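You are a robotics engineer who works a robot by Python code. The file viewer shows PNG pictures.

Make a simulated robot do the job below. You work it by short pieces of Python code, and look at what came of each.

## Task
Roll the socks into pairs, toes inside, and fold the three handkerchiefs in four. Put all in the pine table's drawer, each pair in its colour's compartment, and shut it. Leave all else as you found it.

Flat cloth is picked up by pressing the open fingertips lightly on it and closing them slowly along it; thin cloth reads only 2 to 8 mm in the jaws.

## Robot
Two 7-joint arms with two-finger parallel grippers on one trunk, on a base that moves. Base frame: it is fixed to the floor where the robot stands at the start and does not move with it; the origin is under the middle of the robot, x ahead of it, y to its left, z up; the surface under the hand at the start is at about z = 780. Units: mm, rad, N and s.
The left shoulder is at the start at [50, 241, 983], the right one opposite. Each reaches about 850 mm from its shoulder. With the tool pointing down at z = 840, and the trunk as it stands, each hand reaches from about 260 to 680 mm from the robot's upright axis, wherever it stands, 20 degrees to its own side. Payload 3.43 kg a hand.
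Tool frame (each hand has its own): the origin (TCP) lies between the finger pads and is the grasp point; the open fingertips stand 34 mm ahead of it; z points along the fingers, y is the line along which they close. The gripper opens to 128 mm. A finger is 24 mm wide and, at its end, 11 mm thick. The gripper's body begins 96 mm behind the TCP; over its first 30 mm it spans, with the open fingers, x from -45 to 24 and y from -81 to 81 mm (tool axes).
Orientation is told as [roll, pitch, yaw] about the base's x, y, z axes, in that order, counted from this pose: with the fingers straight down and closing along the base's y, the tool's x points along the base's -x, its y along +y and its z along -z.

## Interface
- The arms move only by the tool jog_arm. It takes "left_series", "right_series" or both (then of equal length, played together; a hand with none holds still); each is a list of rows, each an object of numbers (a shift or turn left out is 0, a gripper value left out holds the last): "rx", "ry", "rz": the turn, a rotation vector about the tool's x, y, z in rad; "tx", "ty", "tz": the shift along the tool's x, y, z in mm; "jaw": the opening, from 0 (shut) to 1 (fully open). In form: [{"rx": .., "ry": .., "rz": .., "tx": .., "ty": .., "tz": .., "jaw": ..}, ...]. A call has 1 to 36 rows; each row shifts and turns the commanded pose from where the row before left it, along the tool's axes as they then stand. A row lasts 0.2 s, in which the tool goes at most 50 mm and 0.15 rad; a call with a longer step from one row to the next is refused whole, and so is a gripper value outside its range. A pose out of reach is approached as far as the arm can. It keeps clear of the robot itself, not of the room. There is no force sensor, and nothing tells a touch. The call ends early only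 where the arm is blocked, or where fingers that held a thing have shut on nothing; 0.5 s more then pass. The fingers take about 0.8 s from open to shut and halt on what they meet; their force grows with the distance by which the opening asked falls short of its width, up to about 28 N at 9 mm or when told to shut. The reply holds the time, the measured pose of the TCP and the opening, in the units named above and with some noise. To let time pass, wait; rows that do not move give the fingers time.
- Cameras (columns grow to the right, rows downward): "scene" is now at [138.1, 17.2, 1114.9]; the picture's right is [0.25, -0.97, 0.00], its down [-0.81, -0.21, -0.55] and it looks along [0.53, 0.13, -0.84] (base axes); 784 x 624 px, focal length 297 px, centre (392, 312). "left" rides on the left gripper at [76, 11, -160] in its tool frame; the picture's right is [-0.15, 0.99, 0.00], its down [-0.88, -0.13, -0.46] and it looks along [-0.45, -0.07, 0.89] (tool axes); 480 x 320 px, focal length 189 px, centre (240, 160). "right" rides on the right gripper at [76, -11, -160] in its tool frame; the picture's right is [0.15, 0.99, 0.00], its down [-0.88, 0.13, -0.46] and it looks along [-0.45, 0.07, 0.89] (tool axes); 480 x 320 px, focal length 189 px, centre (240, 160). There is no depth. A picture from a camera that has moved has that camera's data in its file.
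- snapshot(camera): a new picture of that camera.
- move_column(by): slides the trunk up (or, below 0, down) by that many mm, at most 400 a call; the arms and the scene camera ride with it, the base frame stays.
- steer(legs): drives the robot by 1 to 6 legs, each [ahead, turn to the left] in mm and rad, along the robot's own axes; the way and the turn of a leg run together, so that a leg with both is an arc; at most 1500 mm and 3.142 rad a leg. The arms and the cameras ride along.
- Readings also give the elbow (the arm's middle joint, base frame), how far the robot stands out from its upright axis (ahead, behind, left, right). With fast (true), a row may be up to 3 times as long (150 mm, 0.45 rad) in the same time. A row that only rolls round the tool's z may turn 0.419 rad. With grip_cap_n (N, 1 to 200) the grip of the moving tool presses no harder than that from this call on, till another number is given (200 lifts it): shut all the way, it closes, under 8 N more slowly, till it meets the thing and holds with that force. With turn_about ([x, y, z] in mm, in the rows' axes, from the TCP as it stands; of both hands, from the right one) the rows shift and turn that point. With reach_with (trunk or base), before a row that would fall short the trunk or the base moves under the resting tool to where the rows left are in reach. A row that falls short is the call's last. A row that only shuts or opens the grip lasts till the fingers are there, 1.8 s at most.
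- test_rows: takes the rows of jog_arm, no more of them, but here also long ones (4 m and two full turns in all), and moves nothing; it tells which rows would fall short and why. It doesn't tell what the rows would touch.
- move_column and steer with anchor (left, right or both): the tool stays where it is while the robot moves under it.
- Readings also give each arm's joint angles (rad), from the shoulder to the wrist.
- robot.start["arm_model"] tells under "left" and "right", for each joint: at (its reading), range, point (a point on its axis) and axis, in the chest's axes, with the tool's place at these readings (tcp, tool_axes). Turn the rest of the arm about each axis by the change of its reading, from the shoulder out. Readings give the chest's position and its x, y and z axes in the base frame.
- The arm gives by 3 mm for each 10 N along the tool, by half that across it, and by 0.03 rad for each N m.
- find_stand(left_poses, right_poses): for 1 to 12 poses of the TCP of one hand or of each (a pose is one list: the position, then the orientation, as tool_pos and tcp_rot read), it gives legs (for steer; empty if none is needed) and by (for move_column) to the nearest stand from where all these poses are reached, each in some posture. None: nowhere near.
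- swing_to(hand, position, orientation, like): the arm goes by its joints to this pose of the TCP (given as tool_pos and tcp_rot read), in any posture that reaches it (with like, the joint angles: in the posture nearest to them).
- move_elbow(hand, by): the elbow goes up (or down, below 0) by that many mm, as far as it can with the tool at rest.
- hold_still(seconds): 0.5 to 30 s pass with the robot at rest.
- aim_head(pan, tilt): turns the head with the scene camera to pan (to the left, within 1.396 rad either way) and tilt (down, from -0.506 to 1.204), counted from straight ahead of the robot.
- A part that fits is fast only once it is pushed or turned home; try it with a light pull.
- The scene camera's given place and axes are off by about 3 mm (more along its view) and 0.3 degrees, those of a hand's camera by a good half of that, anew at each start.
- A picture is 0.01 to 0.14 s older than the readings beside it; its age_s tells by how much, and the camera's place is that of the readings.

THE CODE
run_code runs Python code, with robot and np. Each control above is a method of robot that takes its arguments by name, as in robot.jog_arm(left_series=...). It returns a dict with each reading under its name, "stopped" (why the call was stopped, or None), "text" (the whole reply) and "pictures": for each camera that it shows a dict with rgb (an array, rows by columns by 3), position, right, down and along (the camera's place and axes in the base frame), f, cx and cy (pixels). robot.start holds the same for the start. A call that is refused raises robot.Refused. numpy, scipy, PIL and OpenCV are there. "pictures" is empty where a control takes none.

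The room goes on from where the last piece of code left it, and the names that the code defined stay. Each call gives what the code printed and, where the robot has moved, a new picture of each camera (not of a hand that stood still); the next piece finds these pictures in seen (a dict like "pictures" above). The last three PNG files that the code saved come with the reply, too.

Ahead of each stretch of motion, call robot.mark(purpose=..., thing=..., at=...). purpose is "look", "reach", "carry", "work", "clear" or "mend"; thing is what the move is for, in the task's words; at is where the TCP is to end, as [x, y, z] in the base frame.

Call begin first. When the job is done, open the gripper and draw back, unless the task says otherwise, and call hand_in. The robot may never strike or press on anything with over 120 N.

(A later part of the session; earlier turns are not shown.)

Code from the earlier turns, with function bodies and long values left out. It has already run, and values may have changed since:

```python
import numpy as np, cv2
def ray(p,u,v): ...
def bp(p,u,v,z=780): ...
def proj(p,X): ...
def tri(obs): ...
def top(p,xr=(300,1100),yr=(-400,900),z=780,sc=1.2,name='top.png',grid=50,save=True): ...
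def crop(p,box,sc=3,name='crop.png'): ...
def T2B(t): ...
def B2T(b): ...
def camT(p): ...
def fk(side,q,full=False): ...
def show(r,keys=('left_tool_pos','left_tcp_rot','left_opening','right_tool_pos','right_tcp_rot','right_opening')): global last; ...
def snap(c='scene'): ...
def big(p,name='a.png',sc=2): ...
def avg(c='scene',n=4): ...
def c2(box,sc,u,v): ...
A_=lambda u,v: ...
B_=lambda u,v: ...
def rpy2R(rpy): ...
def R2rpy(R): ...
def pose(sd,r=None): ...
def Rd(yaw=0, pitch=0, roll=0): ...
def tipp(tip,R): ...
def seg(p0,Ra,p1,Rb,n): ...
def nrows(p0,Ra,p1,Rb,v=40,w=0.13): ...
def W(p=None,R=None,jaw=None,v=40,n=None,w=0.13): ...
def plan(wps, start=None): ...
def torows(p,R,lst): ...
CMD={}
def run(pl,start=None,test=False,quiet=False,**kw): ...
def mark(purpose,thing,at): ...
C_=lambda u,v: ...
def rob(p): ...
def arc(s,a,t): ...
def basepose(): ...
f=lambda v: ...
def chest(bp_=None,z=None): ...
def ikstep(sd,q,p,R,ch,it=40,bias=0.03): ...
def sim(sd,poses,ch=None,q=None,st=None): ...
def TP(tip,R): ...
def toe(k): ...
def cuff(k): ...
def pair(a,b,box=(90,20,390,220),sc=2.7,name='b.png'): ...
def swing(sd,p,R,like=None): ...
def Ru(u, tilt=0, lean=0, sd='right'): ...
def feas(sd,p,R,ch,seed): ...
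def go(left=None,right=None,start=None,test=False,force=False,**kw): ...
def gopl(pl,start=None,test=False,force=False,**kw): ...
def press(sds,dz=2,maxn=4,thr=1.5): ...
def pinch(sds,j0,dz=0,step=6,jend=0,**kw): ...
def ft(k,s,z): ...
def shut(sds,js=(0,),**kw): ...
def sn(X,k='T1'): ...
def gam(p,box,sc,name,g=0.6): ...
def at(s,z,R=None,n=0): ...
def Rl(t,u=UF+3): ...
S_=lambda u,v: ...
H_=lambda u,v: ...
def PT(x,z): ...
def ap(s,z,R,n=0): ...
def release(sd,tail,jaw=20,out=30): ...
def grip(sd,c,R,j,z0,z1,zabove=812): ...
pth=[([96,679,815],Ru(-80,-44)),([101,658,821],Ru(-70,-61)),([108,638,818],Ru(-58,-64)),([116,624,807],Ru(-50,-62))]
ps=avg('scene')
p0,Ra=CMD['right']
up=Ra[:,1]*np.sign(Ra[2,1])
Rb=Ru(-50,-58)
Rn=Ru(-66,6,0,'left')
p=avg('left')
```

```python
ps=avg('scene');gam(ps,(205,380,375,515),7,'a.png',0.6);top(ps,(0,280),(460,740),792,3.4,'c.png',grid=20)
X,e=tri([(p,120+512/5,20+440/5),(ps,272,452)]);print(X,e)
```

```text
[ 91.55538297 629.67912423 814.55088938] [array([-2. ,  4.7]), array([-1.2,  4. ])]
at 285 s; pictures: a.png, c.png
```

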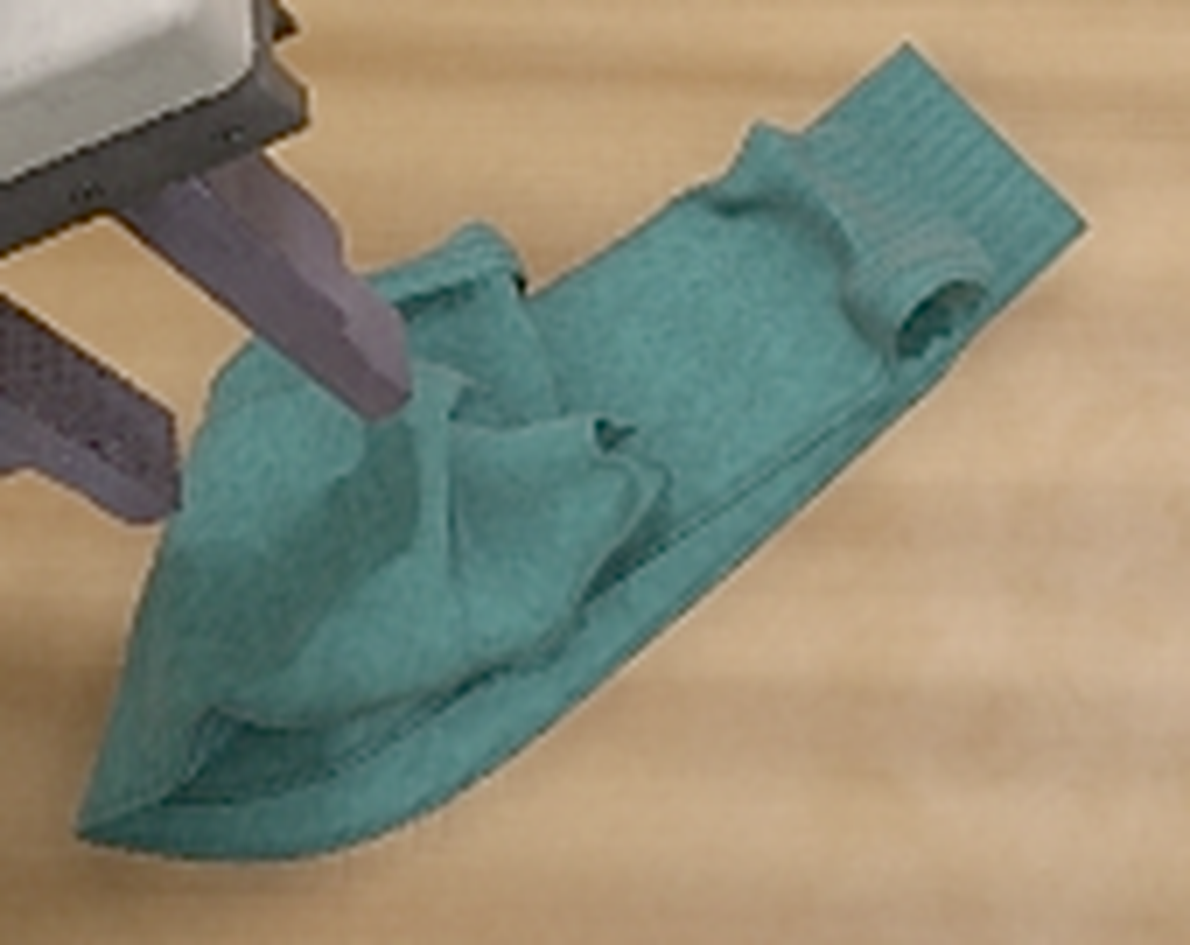

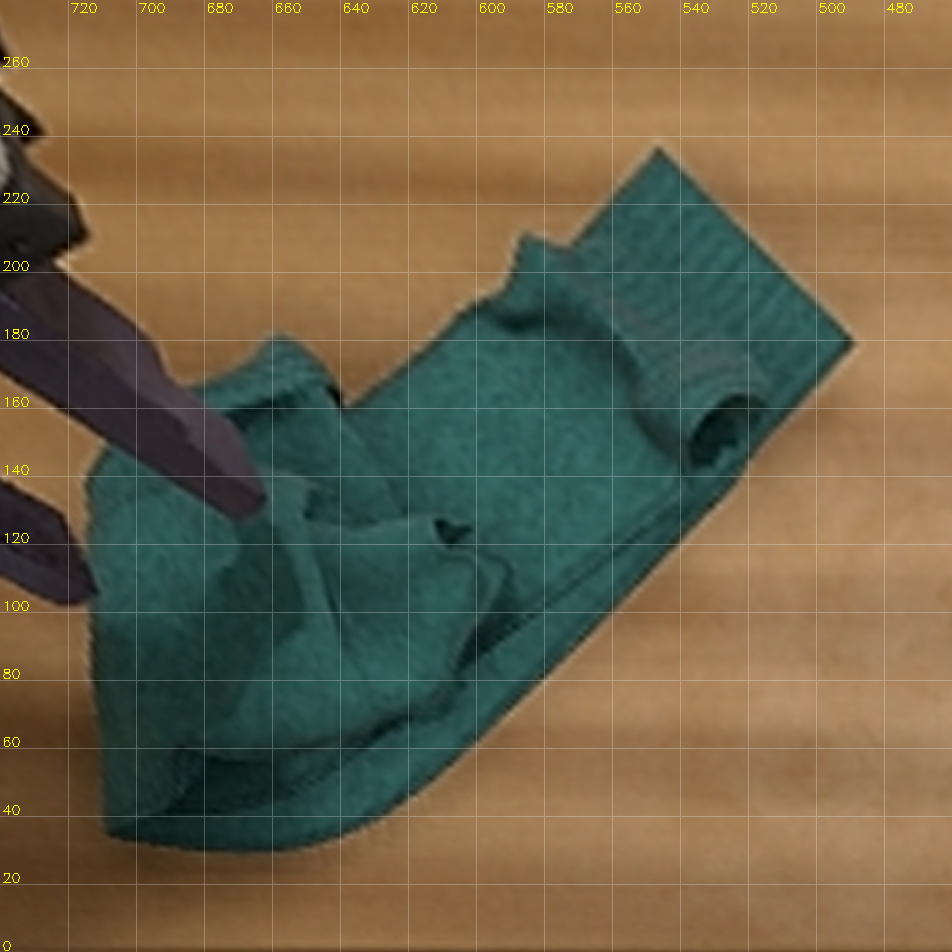

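```python
Rp=Ru(-76,0,0,'left')
mark('mend','teal socks',tipp([103,638,791],Rp))
c=np.array([103,638.])
r=go(left=[W(tipp([*c,825],Rp),Rp,42,v=25),W(tipp([*c,791],Rp),Rp,42,v=12)],start=dict(CMD))
p=avg('left');gam(p,(160,60,320,200),6,'a.png',0.7)
r=shut(['left'],(0,))
p=avg('left');gam(p,(160,60,320,200),6,'b.png',0.7)
pth=[([101,648,812],Ru(-76,-18,0,'left')),([97,668,826],Ru(-78,-46,0,'left')),([97,672,822],Ru(-78,-63,0,'left'))]
sim('left',[TP(*a) for a in pth]+[TP([105,636,805],Ru(-74,-62,0,'left'))])
```

```text
5 rows: every row is in reach
left err [-0.2  0.   1. ] 0.003
t 286.5 stopped: None
  left T [102.8 638.  826. ] rot [0.002, -0.002, -0.014] open 41.8 q [ 1.65  0.87 -2.15  2.19  1.29 -1.12  1.61] elb [  30.  896. 1197.]
  right T [259.7 300.7 929.6] rot [0.003, -0.007, -1.831] open 40.5 q [ 1.61  0.51 -1.71  1.58 -1.54  1.46 -0.51] elb [  95.   52. 1200.]
  base T [-237.3  428.6] hd -0.002 chest [-233.1  428.6 1191.1]
left err [-0.7 -0.2  0.8] 0.004
t 291.7 stopped: None
  left T [102.3 637.8 825.8] rot [0.0, -0.003, -0.014] open 6.1 q [ 1.65  0.88 -2.15  2.2   1.29 -1.12  1.62] elb [  30.  897. 1197.]
  right T [259.6 300.7 929.6] rot [0.003, -0.007, -1.831] open 40.5 q [ 1.61  0.51 -1.71  1.58 -1.54  1.46 -0.51] elb [  95.   52. 1200.]
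  base T [-237.3  428.6] hd -0.002 chest [-233.2  428.6 1191.1]
   [104. 638. 844.] q [ 1.67  0.61 -2.11  2.08  1.44 -1.42  1.72] bad 0.0 elb [  82.  832. 1206.]
   [102. 644. 850.] q [ 1.59  0.23 -2.19  1.79  1.61 -1.75  1.76] bad 0.0 elb [ 123.  724. 1186.]
   [103. 642. 837.] q [ 1.48 -0.   -2.32  1.5   1.7  -1.9   1.72] bad 0.0 elb [ 125.  654. 1151.]
   [113. 607. 821.] q [ 1.42 -0.1  -2.31  1.29  1.75 -1.91  1.68] bad 0.0 elb [ 119.  624. 1133.]
at 292 s; pictures: scene, left, a.png, b.png
```

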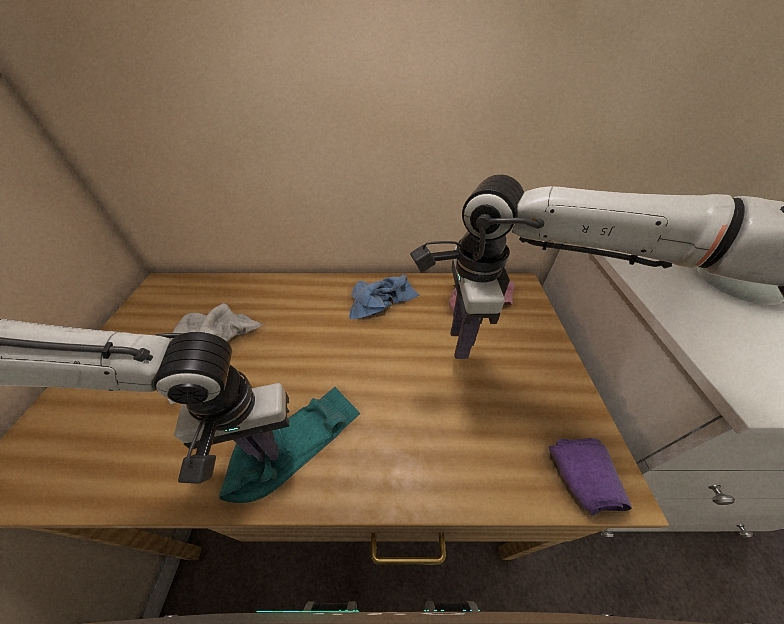

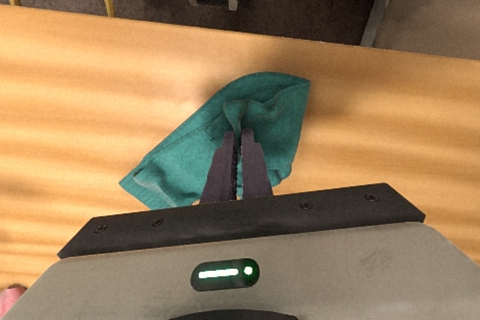

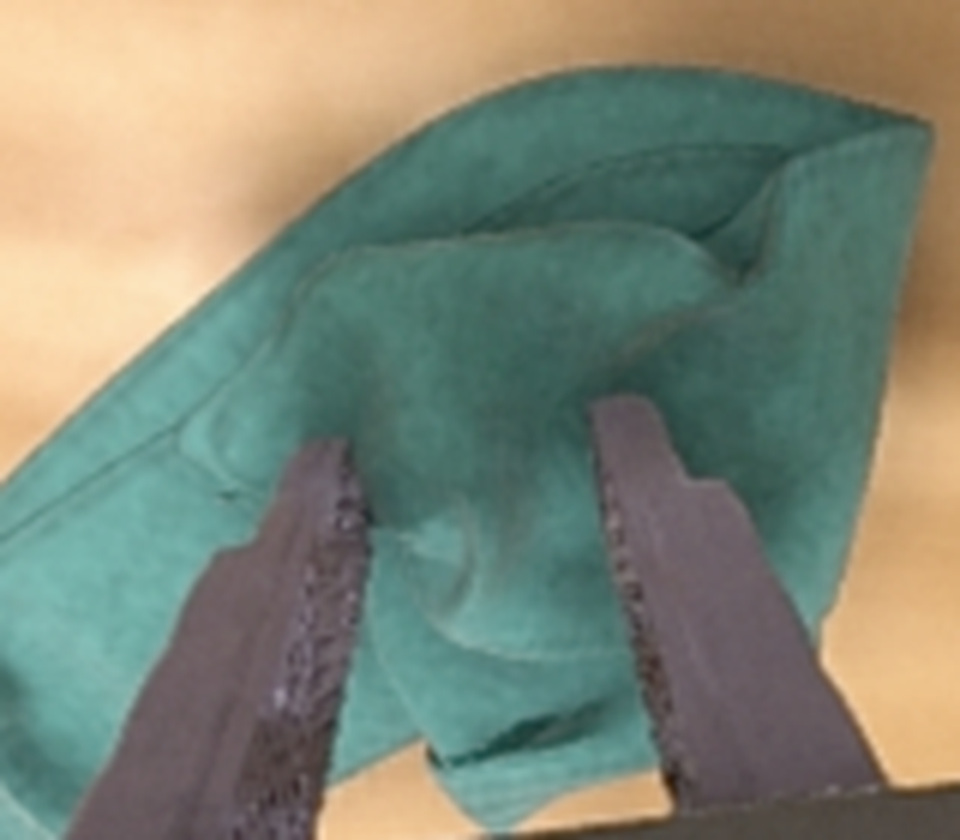

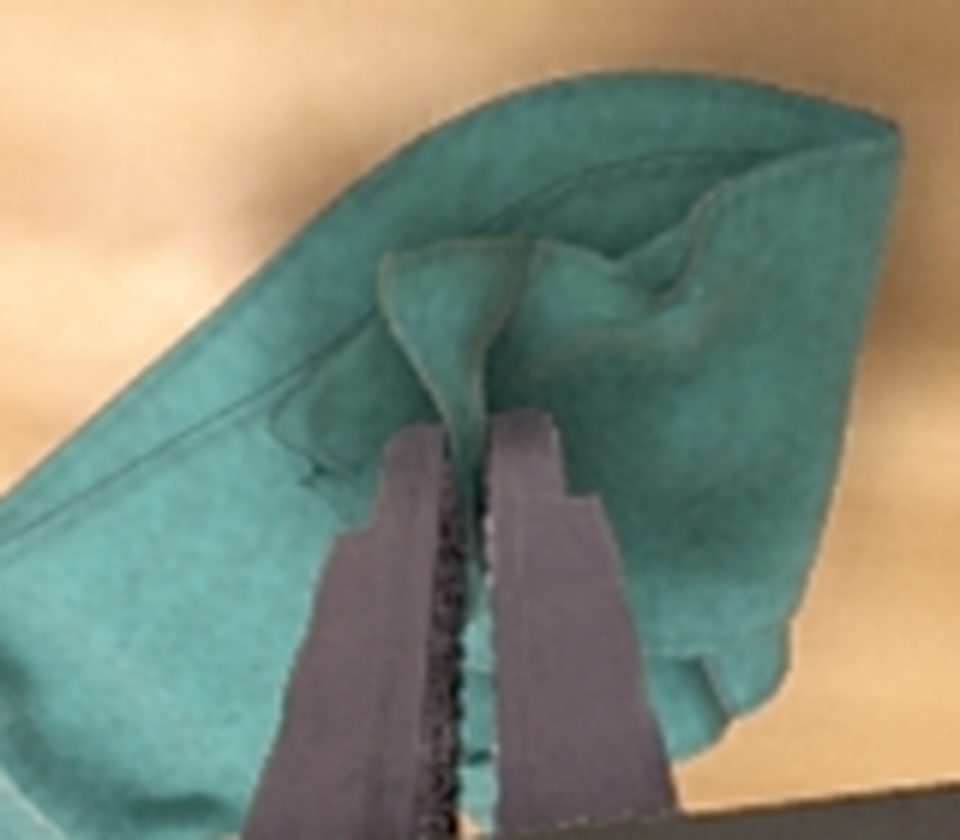

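```python
mark('mend','teal socks',tipp([105,636,805],Ru(-74,-62,0,'left')))
r=go(left=[W(tipp(t,R),R,v=20) for t,R in pth],start=dict(CMD))
p=avg('left');gam(p,(140,50,340,200),6,'b.png',0.7);ps=avg('scene');gam(ps,(205,380,375,515),6,'a.png',0.6)
```

```text
10 rows: every row is in reach
left err [-0.3  0.3  0.3] 0.003
t 294.3 stopped: None
  left T [103.  642.6 837.7] rot [1.098, -0.002, -0.049] open 4.2 q [ 1.48  0.01 -2.31  1.51  1.69 -1.91  1.73] elb [ 125.  656. 1150.]
  right T [259.7 300.9 929.7] rot [0.003, -0.007, -1.831] open 40.5 q [ 1.61  0.51 -1.71  1.58 -1.54  1.46 -0.51] elb [  95.   52. 1201.]
  base T [-237.3  428.6] hd -0.002 chest [-233.   428.7 1193. ]
at 294 s; pictures: scene, left, b.png, a.png
```

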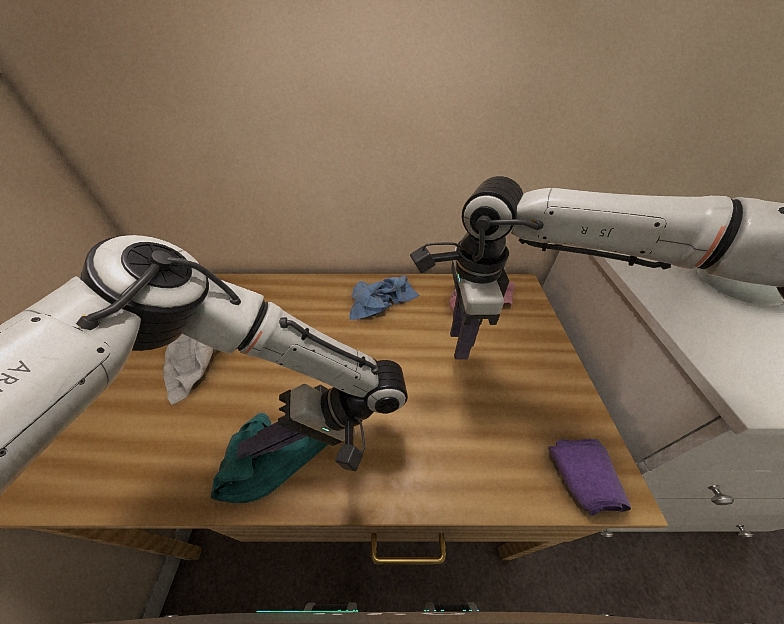

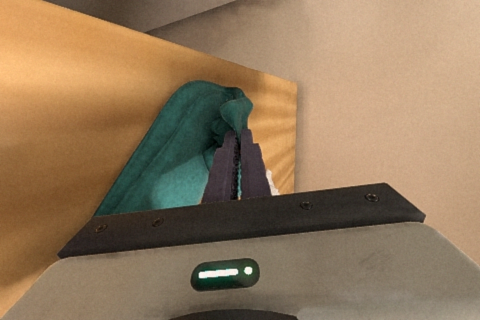

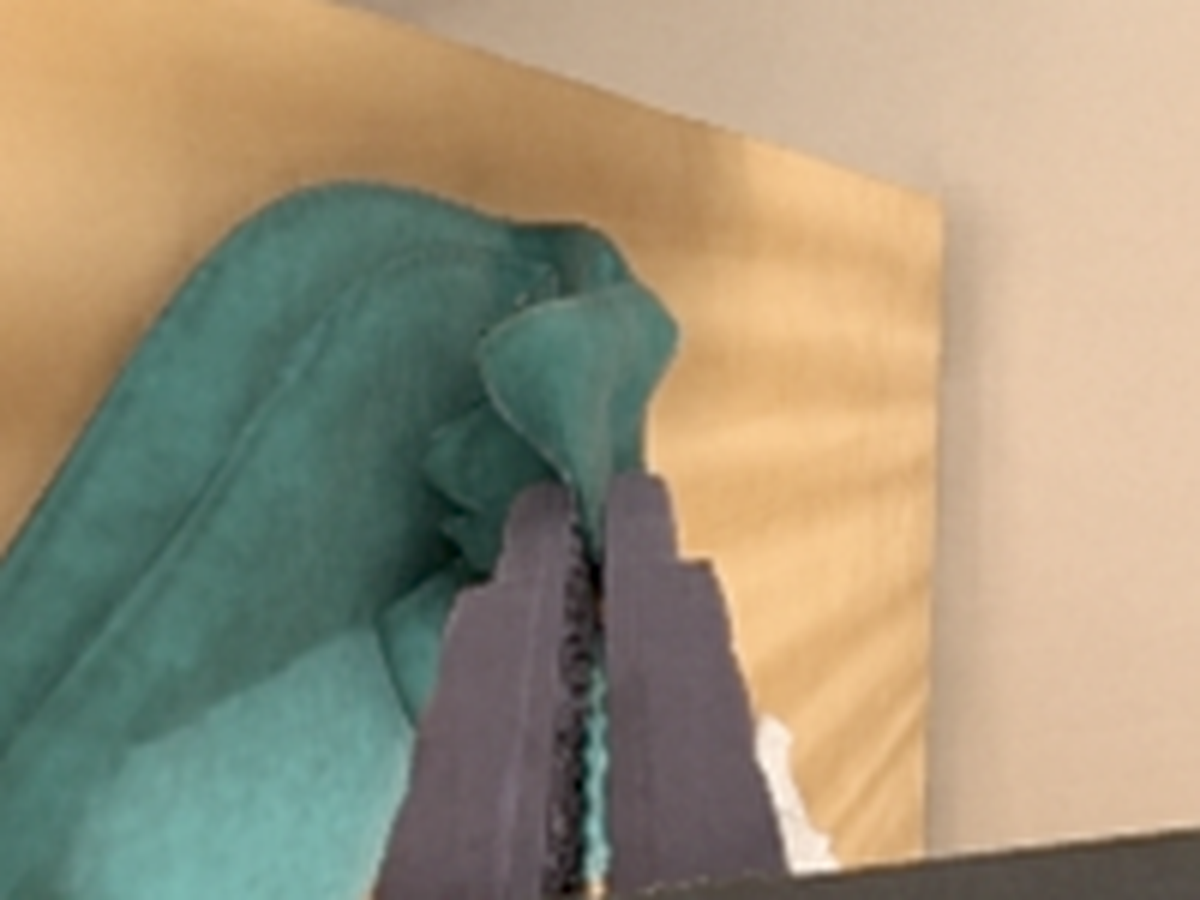

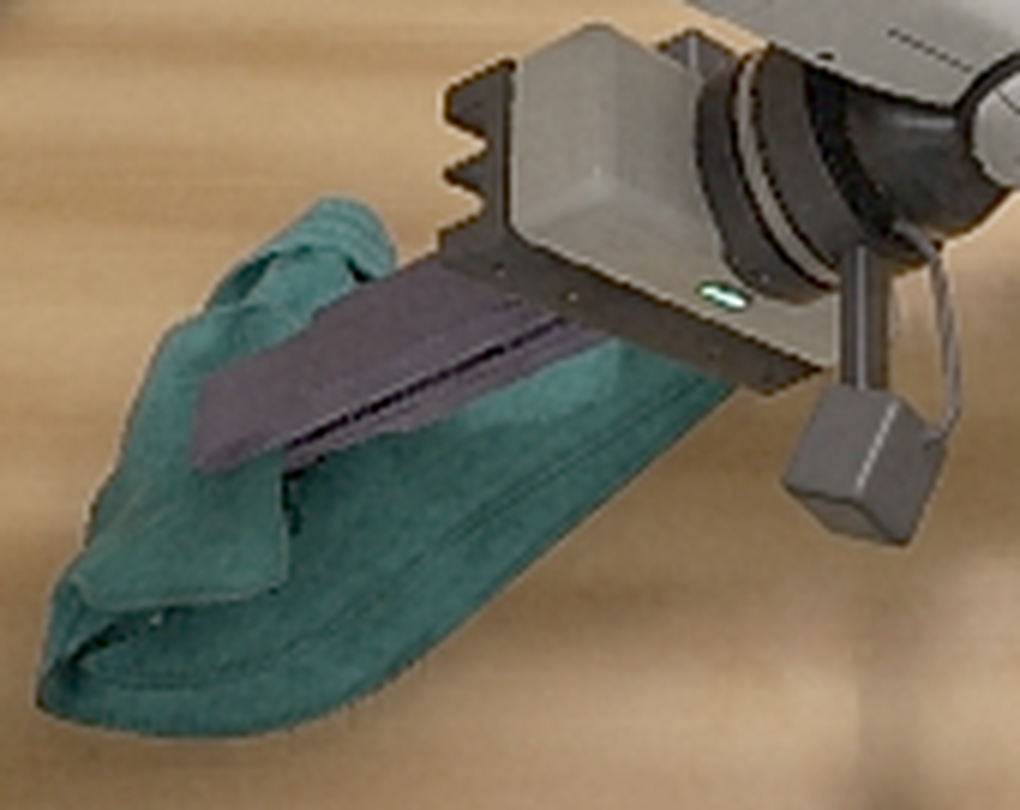

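```python
pth=[([98,669,810],Ru(-78,-63,0,'left')),([102,650,807],Ru(-76,-63,0,'left')),([106,634,801],Ru(-74,-62,0,'left'))]
mark('work','teal socks',tipp(*pth[-1]))
r=go(left=[W(tipp(t,R),R,v=14) for t,R in pth],start=dict(CMD))
p=avg('left');gam(p,(140,50,340,200),6,'b.png',0.7);ps=avg('scene');gam(ps,(205,380,375,515),6,'a.png',0.6)
```

```text
5 rows: every row is in reach
left err [-0.2  0.1  0.3] 0.011
t 295.7 stopped: None
  left T [114.1 605.2 817.3] rot [1.089, 0.004, 0.016] open 4.2 q [ 1.38 -0.09 -2.28  1.26  1.71 -1.94  1.67] elb [ 118.  626. 1123.]
  right T [259.8 300.6 929.6] rot [0.003, -0.007, -1.831] open 40.5 q [ 1.61  0.51 -1.71  1.58 -1.54  1.46 -0.51] elb [  95.   52. 1201.]
  base T [-237.3  428.6] hd -0.002 chest [-233.   428.5 1193. ]
at 296 s; pictures: scene, left, b.png, a.png
```

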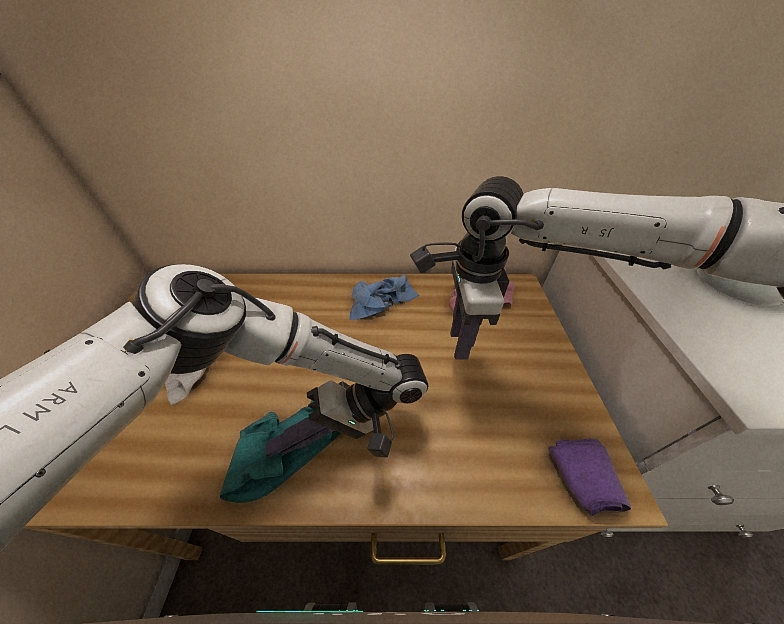

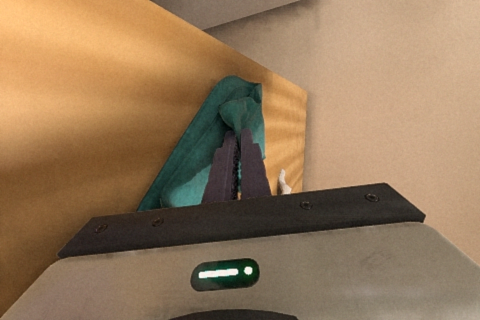

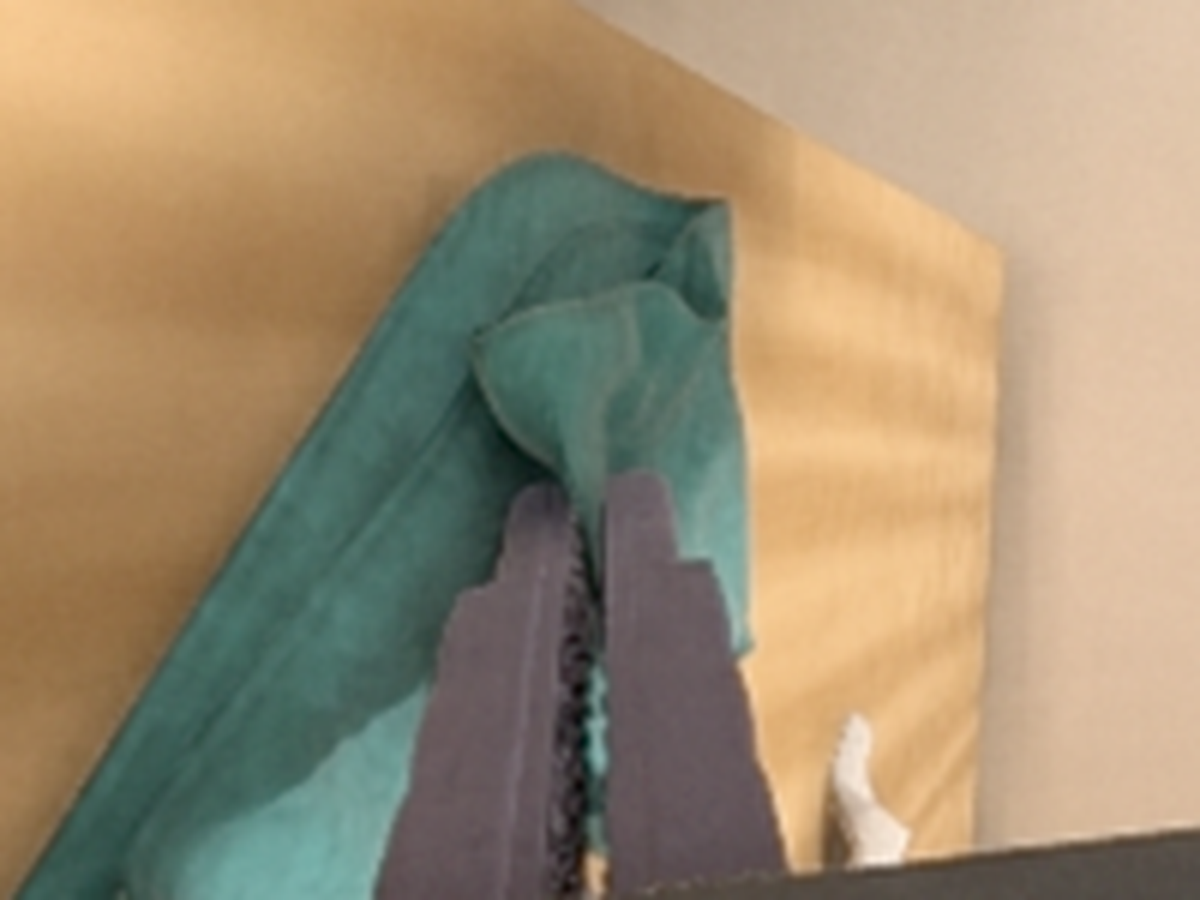

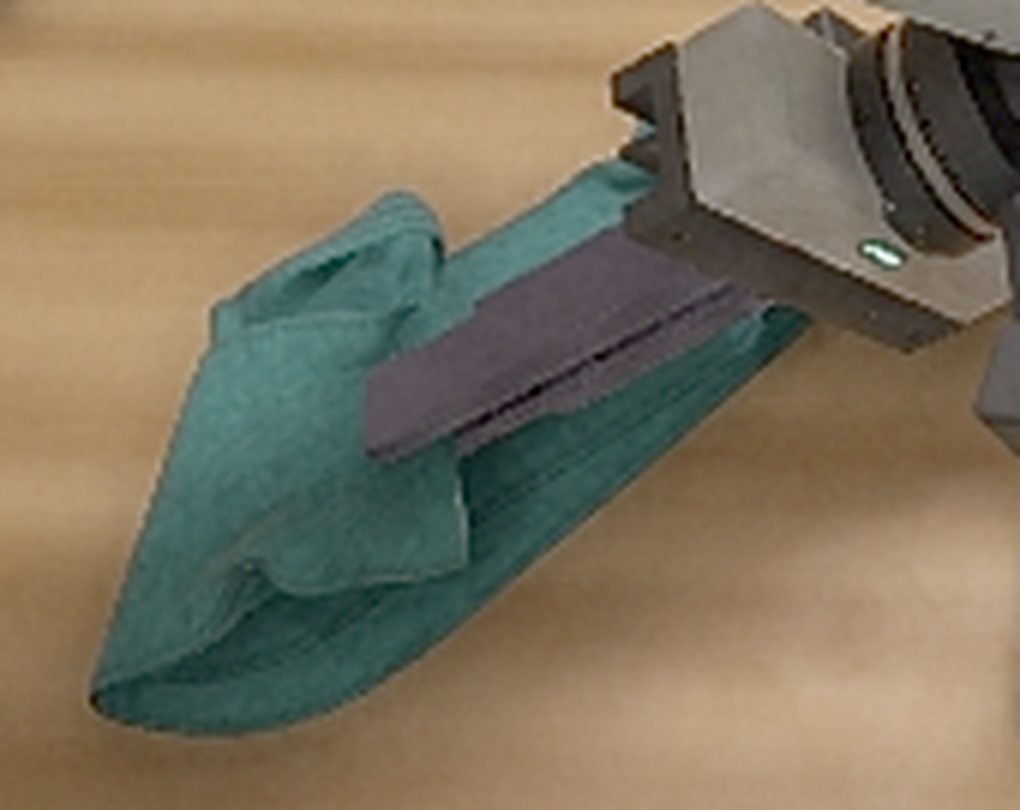

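```python
p0,Ra=CMD['left'];up=Ra[:,1]*np.sign(Ra[2,1])
Rb=Ru(-74,-56,0,'left');Rc_=Ru(-76,-35,0,'left');Rn=Ru(-80,4,0,'left')
mark('clear','teal socks',tipp([92,685,848],Rn))
r=go(left=[W(p0+up*4+[0,0,1],Ra,20,n=1),W(p0+up*8+[0,0,1],Ra,20,n=2),W(tipp([112,610,822],Rb),Rb,22,v=12),W(tipp([106,625,848],Rc_),Rc_,32),W(tipp([92,685,848],Rn),Rn,38)],start=dict(CMD))
p=avg('left');gam(p,(120,20,340,210),5,'b.png',0.7);top(p,(0,280),(460,740),795,3.4,'c.png',grid=20);ps=avg('scene');gam(ps,(205,380,375,515),6,'a.png',0.6)
```

```text
15 rows: every row is in reach
left err [ 0.9 -0.2  0.3] 0.005
t 299.1 stopped: None
  left T [ 92.5 687.1 882.2] rot [-0.072, 0.0, -0.086] open 38.2 q [ 1.8   1.2  -2.13  2.31  1.42 -1.19  1.28] elb [ -52.  951. 1213.]
  right T [259.7 300.5 929.3] rot [0.002, -0.005, -1.831] open 40.5 q [ 1.61  0.51 -1.71  1.58 -1.54  1.46 -0.51] elb [  95.   52. 1201.]
  base T [-237.3  428.6] hd -0.002 chest [-233.   428.5 1193.1]
at 299 s; pictures: scene, left, b.png, c.png, a.png
```

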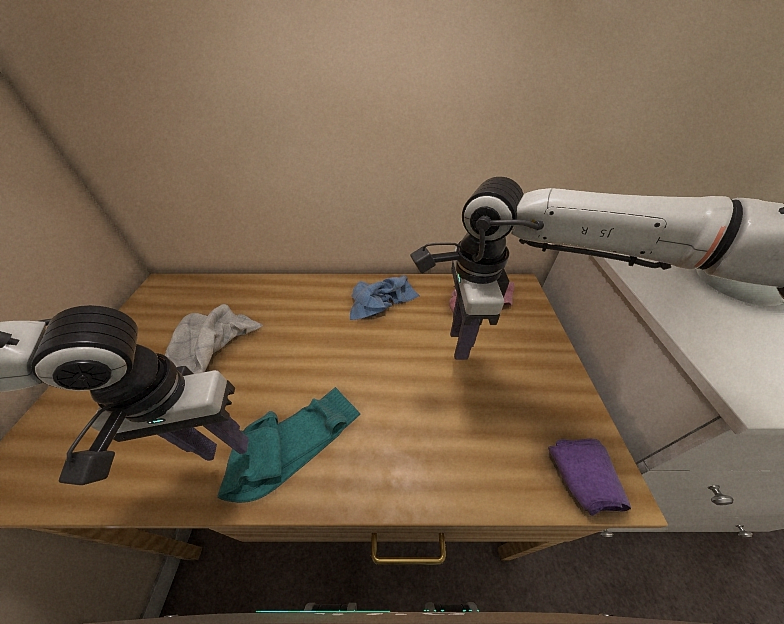

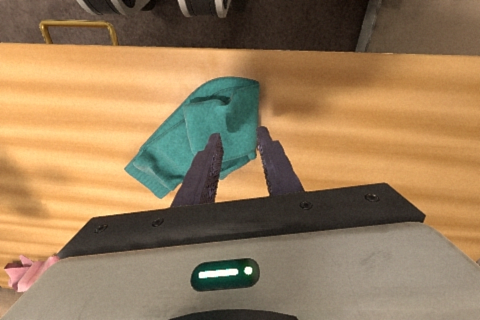

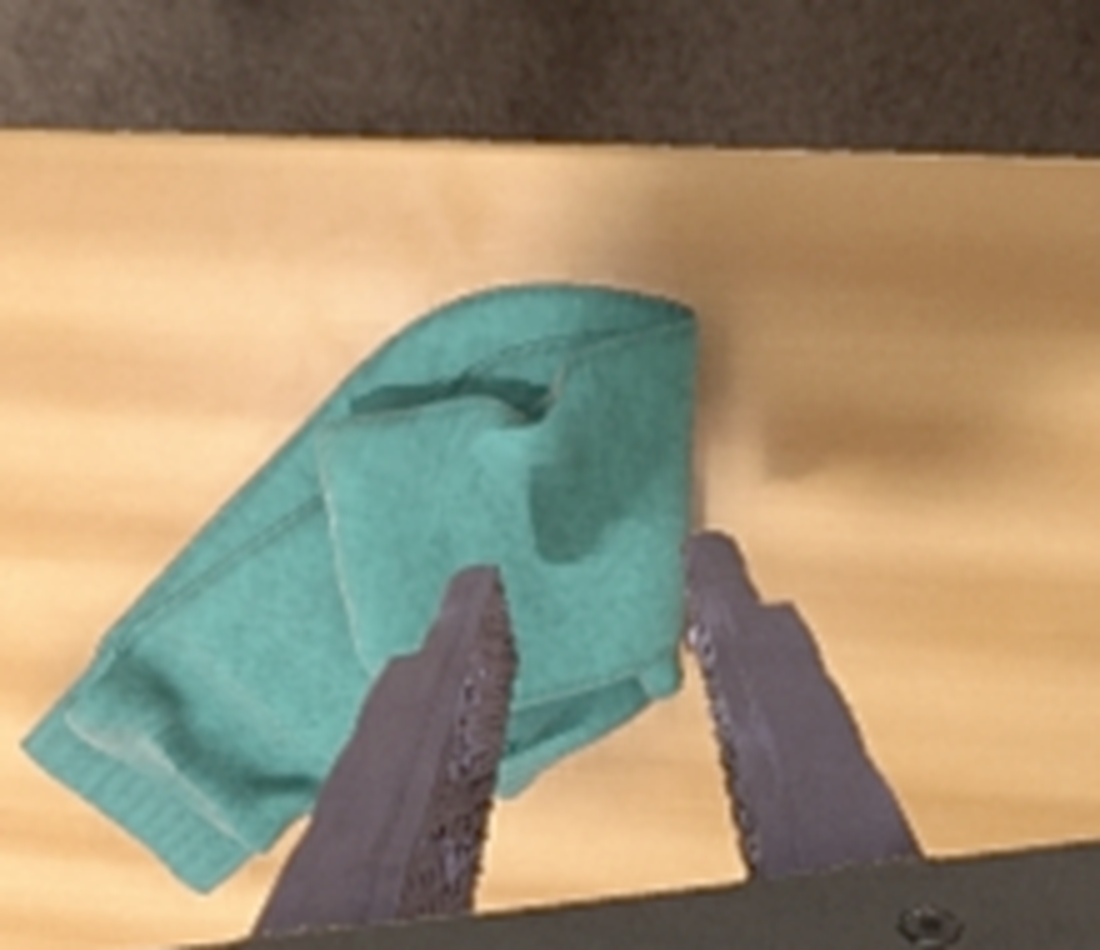

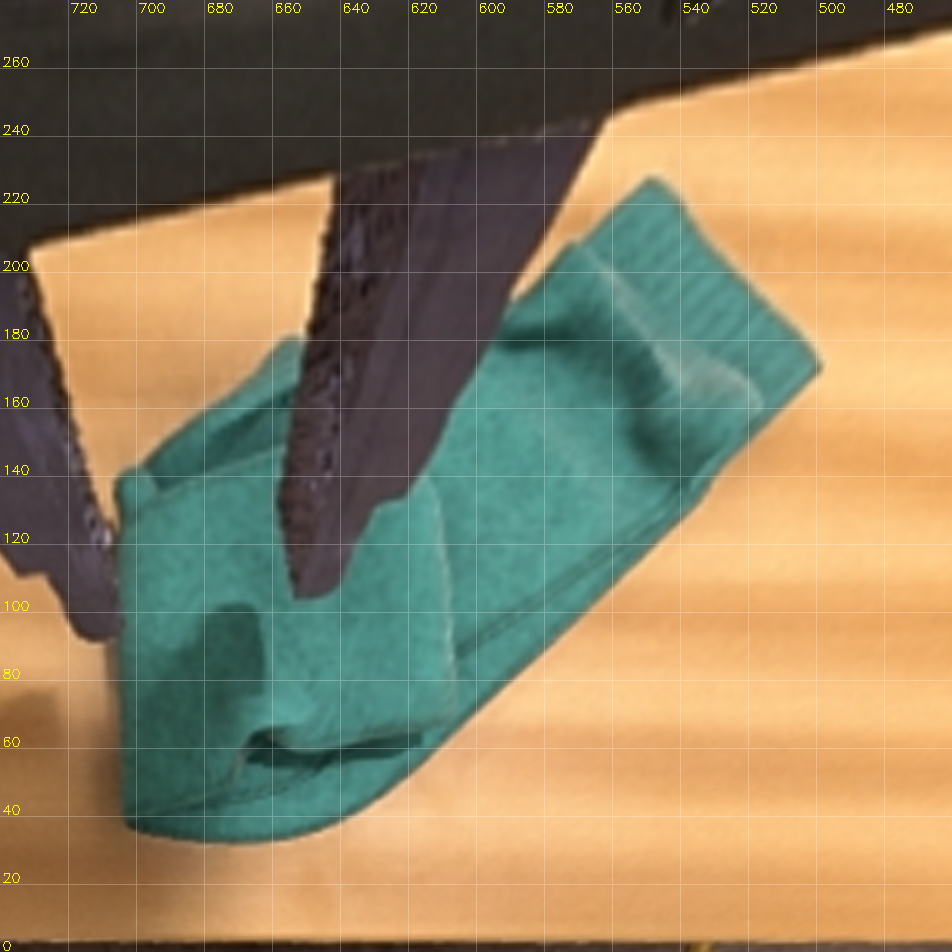

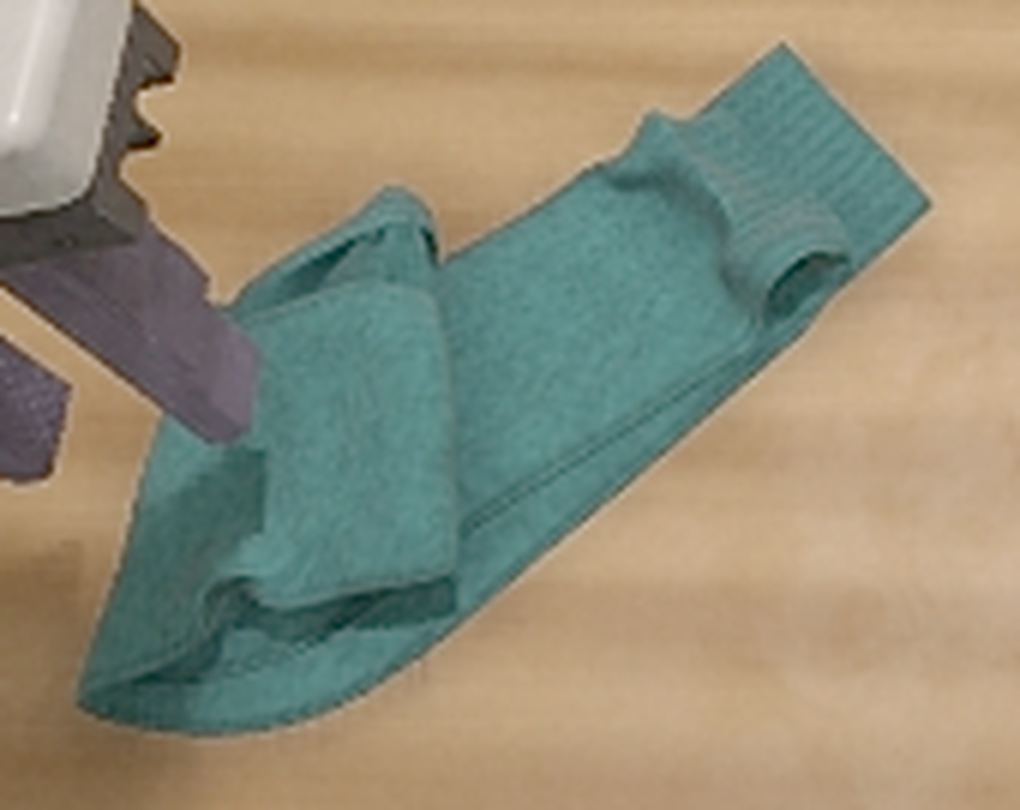

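```python
Rp=Ru(-88,2,0,'left')
mark('reach','teal socks',tipp([105,656,785.5],Rp))
r=go(left=[W(tipp([103,660,836],Rp),Rp,108,n=3),W(tipp([105,656,812],Rp),Rp,108,v=15),W(tipp([105,656,785.6],Rp),Rp,108,v=12)],start=dict(CMD))
p=avg('left');gam(p,(130,40,350,200),5,'a.png',0.7)
mark('work','teal socks',tipp([104,682,785.6],Rp))
pl={'left':[(tipp([105,656+(108-j)/2*0.92,785.6],Rp),Rp,j) for j in (98,88,78,68,58,52)]}
r=run(pl,start=dict(CMD))
p=avg('left');gam(p,(130,40,350,200),5,'b.png',0.7);ps=avg('scene');gam(ps,(205,380,375,515),6,'c.png',0.6)
```

```text
8 rows: every row is in reach
left err [-0.1  0.2 -0.4] 0.003
t 301.2 stopped: None
  left T [104.8 657.4 819.2] rot [-0.033, -0.002, -0.223] open 108.1 q [ 1.64  0.96 -2.17  2.18  1.28 -1.07  1.31] elb [  10.  914. 1195.]
  right T [259.7 300.7 929.7] rot [0.004, -0.007, -1.831] open 40.5 q [ 1.61  0.51 -1.71  1.58 -1.54  1.46 -0.51] elb [  95.   52. 1201.]
  base T [-237.3  428.6] hd -0.002 chest [-233.1  428.6 1192.8]
left err [-0.3  0.2  0.4] 0.003
t 302.7 stopped: None
  left T [104.7 683.2 820. ] rot [-0.037, 0.0, -0.223] open 51.3 q [ 1.66  1.06 -2.19  2.18  1.29 -1.07  1.21] elb [ -14.  930. 1196.]
  right T [259.7 300.7 929.6] rot [0.004, -0.007, -1.831] open 40.5 q [ 1.61  0.51 -1.71  1.58 -1.54  1.46 -0.51] elb [  95.   52. 1201.]
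  base T [-237.3  428.6] hd -0.002 chest [-233.   428.7 1192.8]
at 303 s; pictures: scene, left, a.png, b.png, c.png
```

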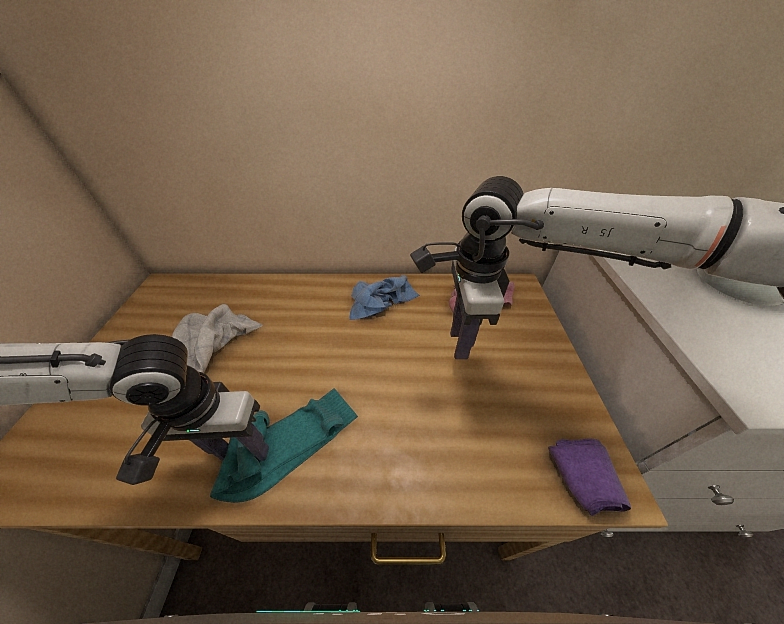

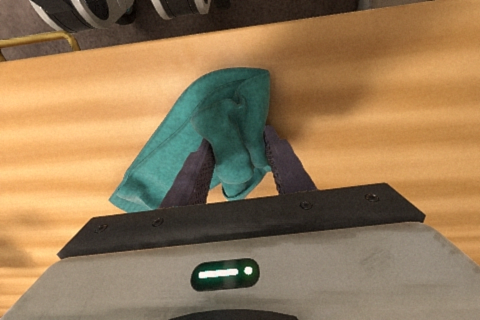

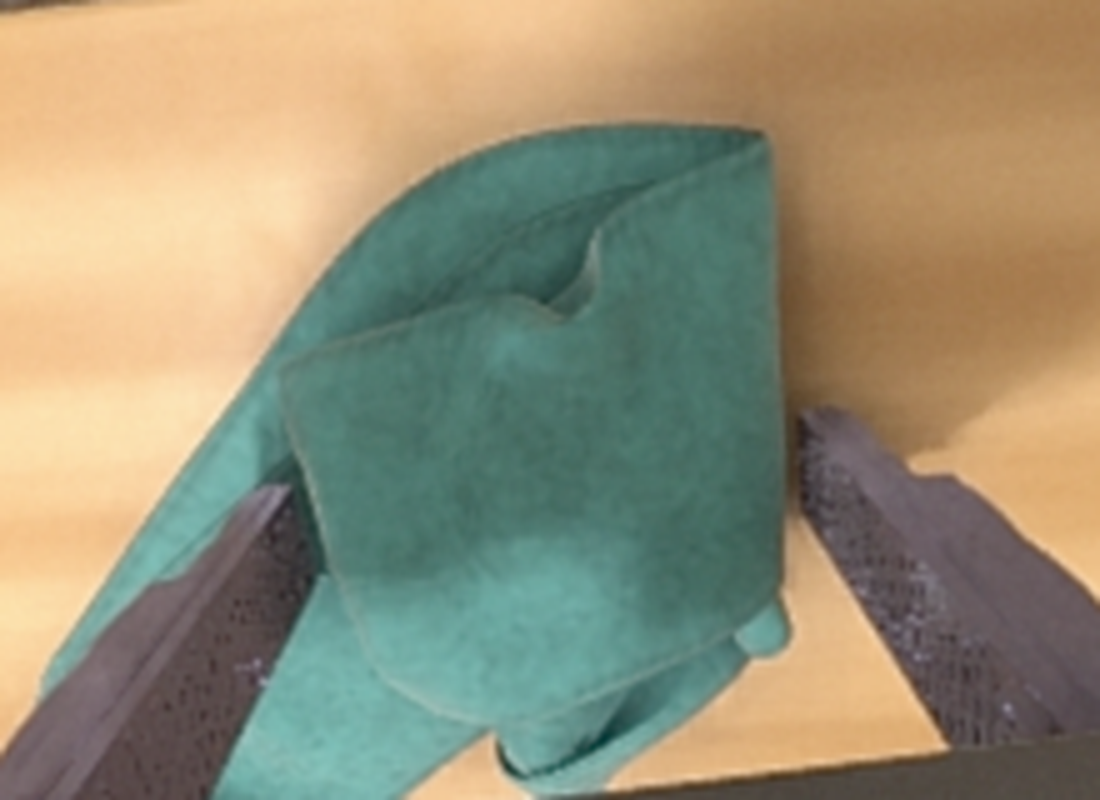

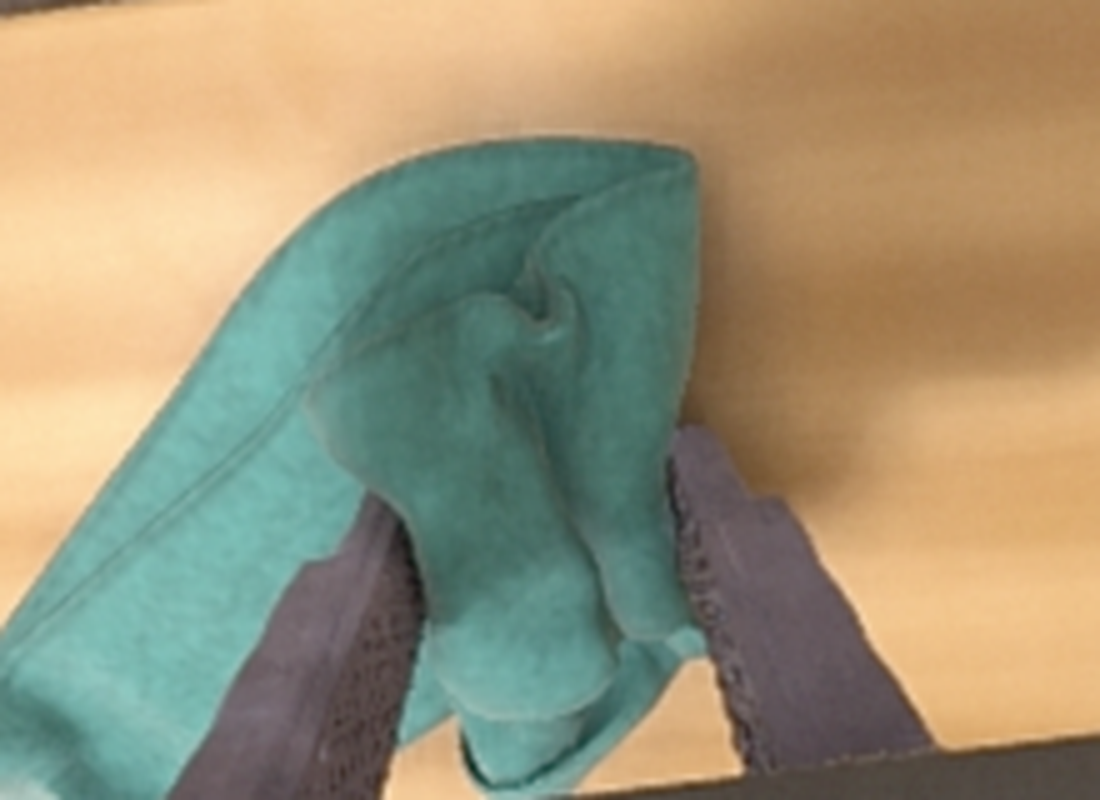

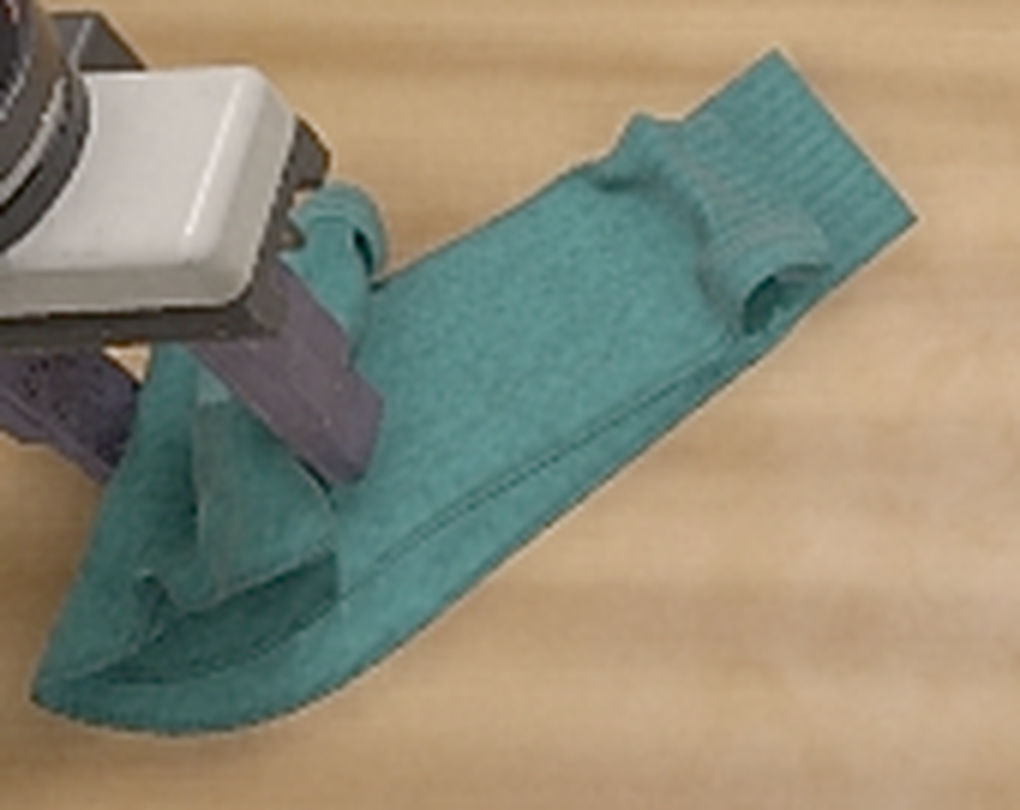

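```python
pl={'left':[(tipp([105,656+(108-j)/2*0.92,785.6+(52-j)*0.03],Rp),Rp,j if j>12 else 0) for j in (42,32,22,12)]}
pl['left'].append(pl['left'][-1])
r=run(pl,start=dict(CMD))
p=avg('left');gam(p,(130,40,350,200),5,'a.png',0.7)
pth=[([103,694,806],Ru(-84,-16,0,'left')),([100,680,820],Ru(-74,-44,0,'left')),([101,660,818],Ru(-60,-60,0,'left')),([107,642,803],Ru(-50,-60,0,'left'))]
sim('left',[TP(*a) for a in pth])
```

```text
left err [0.7 0.3 0.5] 0.005
t 304.3 stopped: None
  left T [105.6 701.6 821.3] rot [-0.032, -0.003, -0.225] open 12.9 q [ 1.67  1.11 -2.19  2.17  1.3  -1.08  1.14] elb [ -29.  940. 1196.]
  right T [259.8 300.6 929.6] rot [0.004, -0.007, -1.831] open 40.5 q [ 1.61  0.51 -1.71  1.58 -1.54  1.46 -0.51] elb [  95.   52. 1201.]
  base T [-237.3  428.6] hd -0.002 chest [-233.1  428.6 1192.8]
   [104. 685. 839.] q [ 1.65  0.8  -2.14  2.16  1.3  -1.4   1.51] bad 0.0 elb [  45.  880. 1201.]
   [107. 657. 844.] q [ 1.55  0.32 -2.15  1.78  1.57 -1.76  1.76] bad 0.0 elb [ 117.  750. 1177.]
   [116. 634. 835.] q [ 1.44  0.06 -2.24  1.28  1.82 -1.92  1.73] bad 0.0 elb [ 123.  672. 1141.]
   [126. 619. 820.] q [ 1.38  0.01 -2.25  1.04  1.92 -1.93  1.7 ] bad 0.0 elb [ 120.  656. 1123.]
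at 304 s; pictures: scene, left, a.png
```

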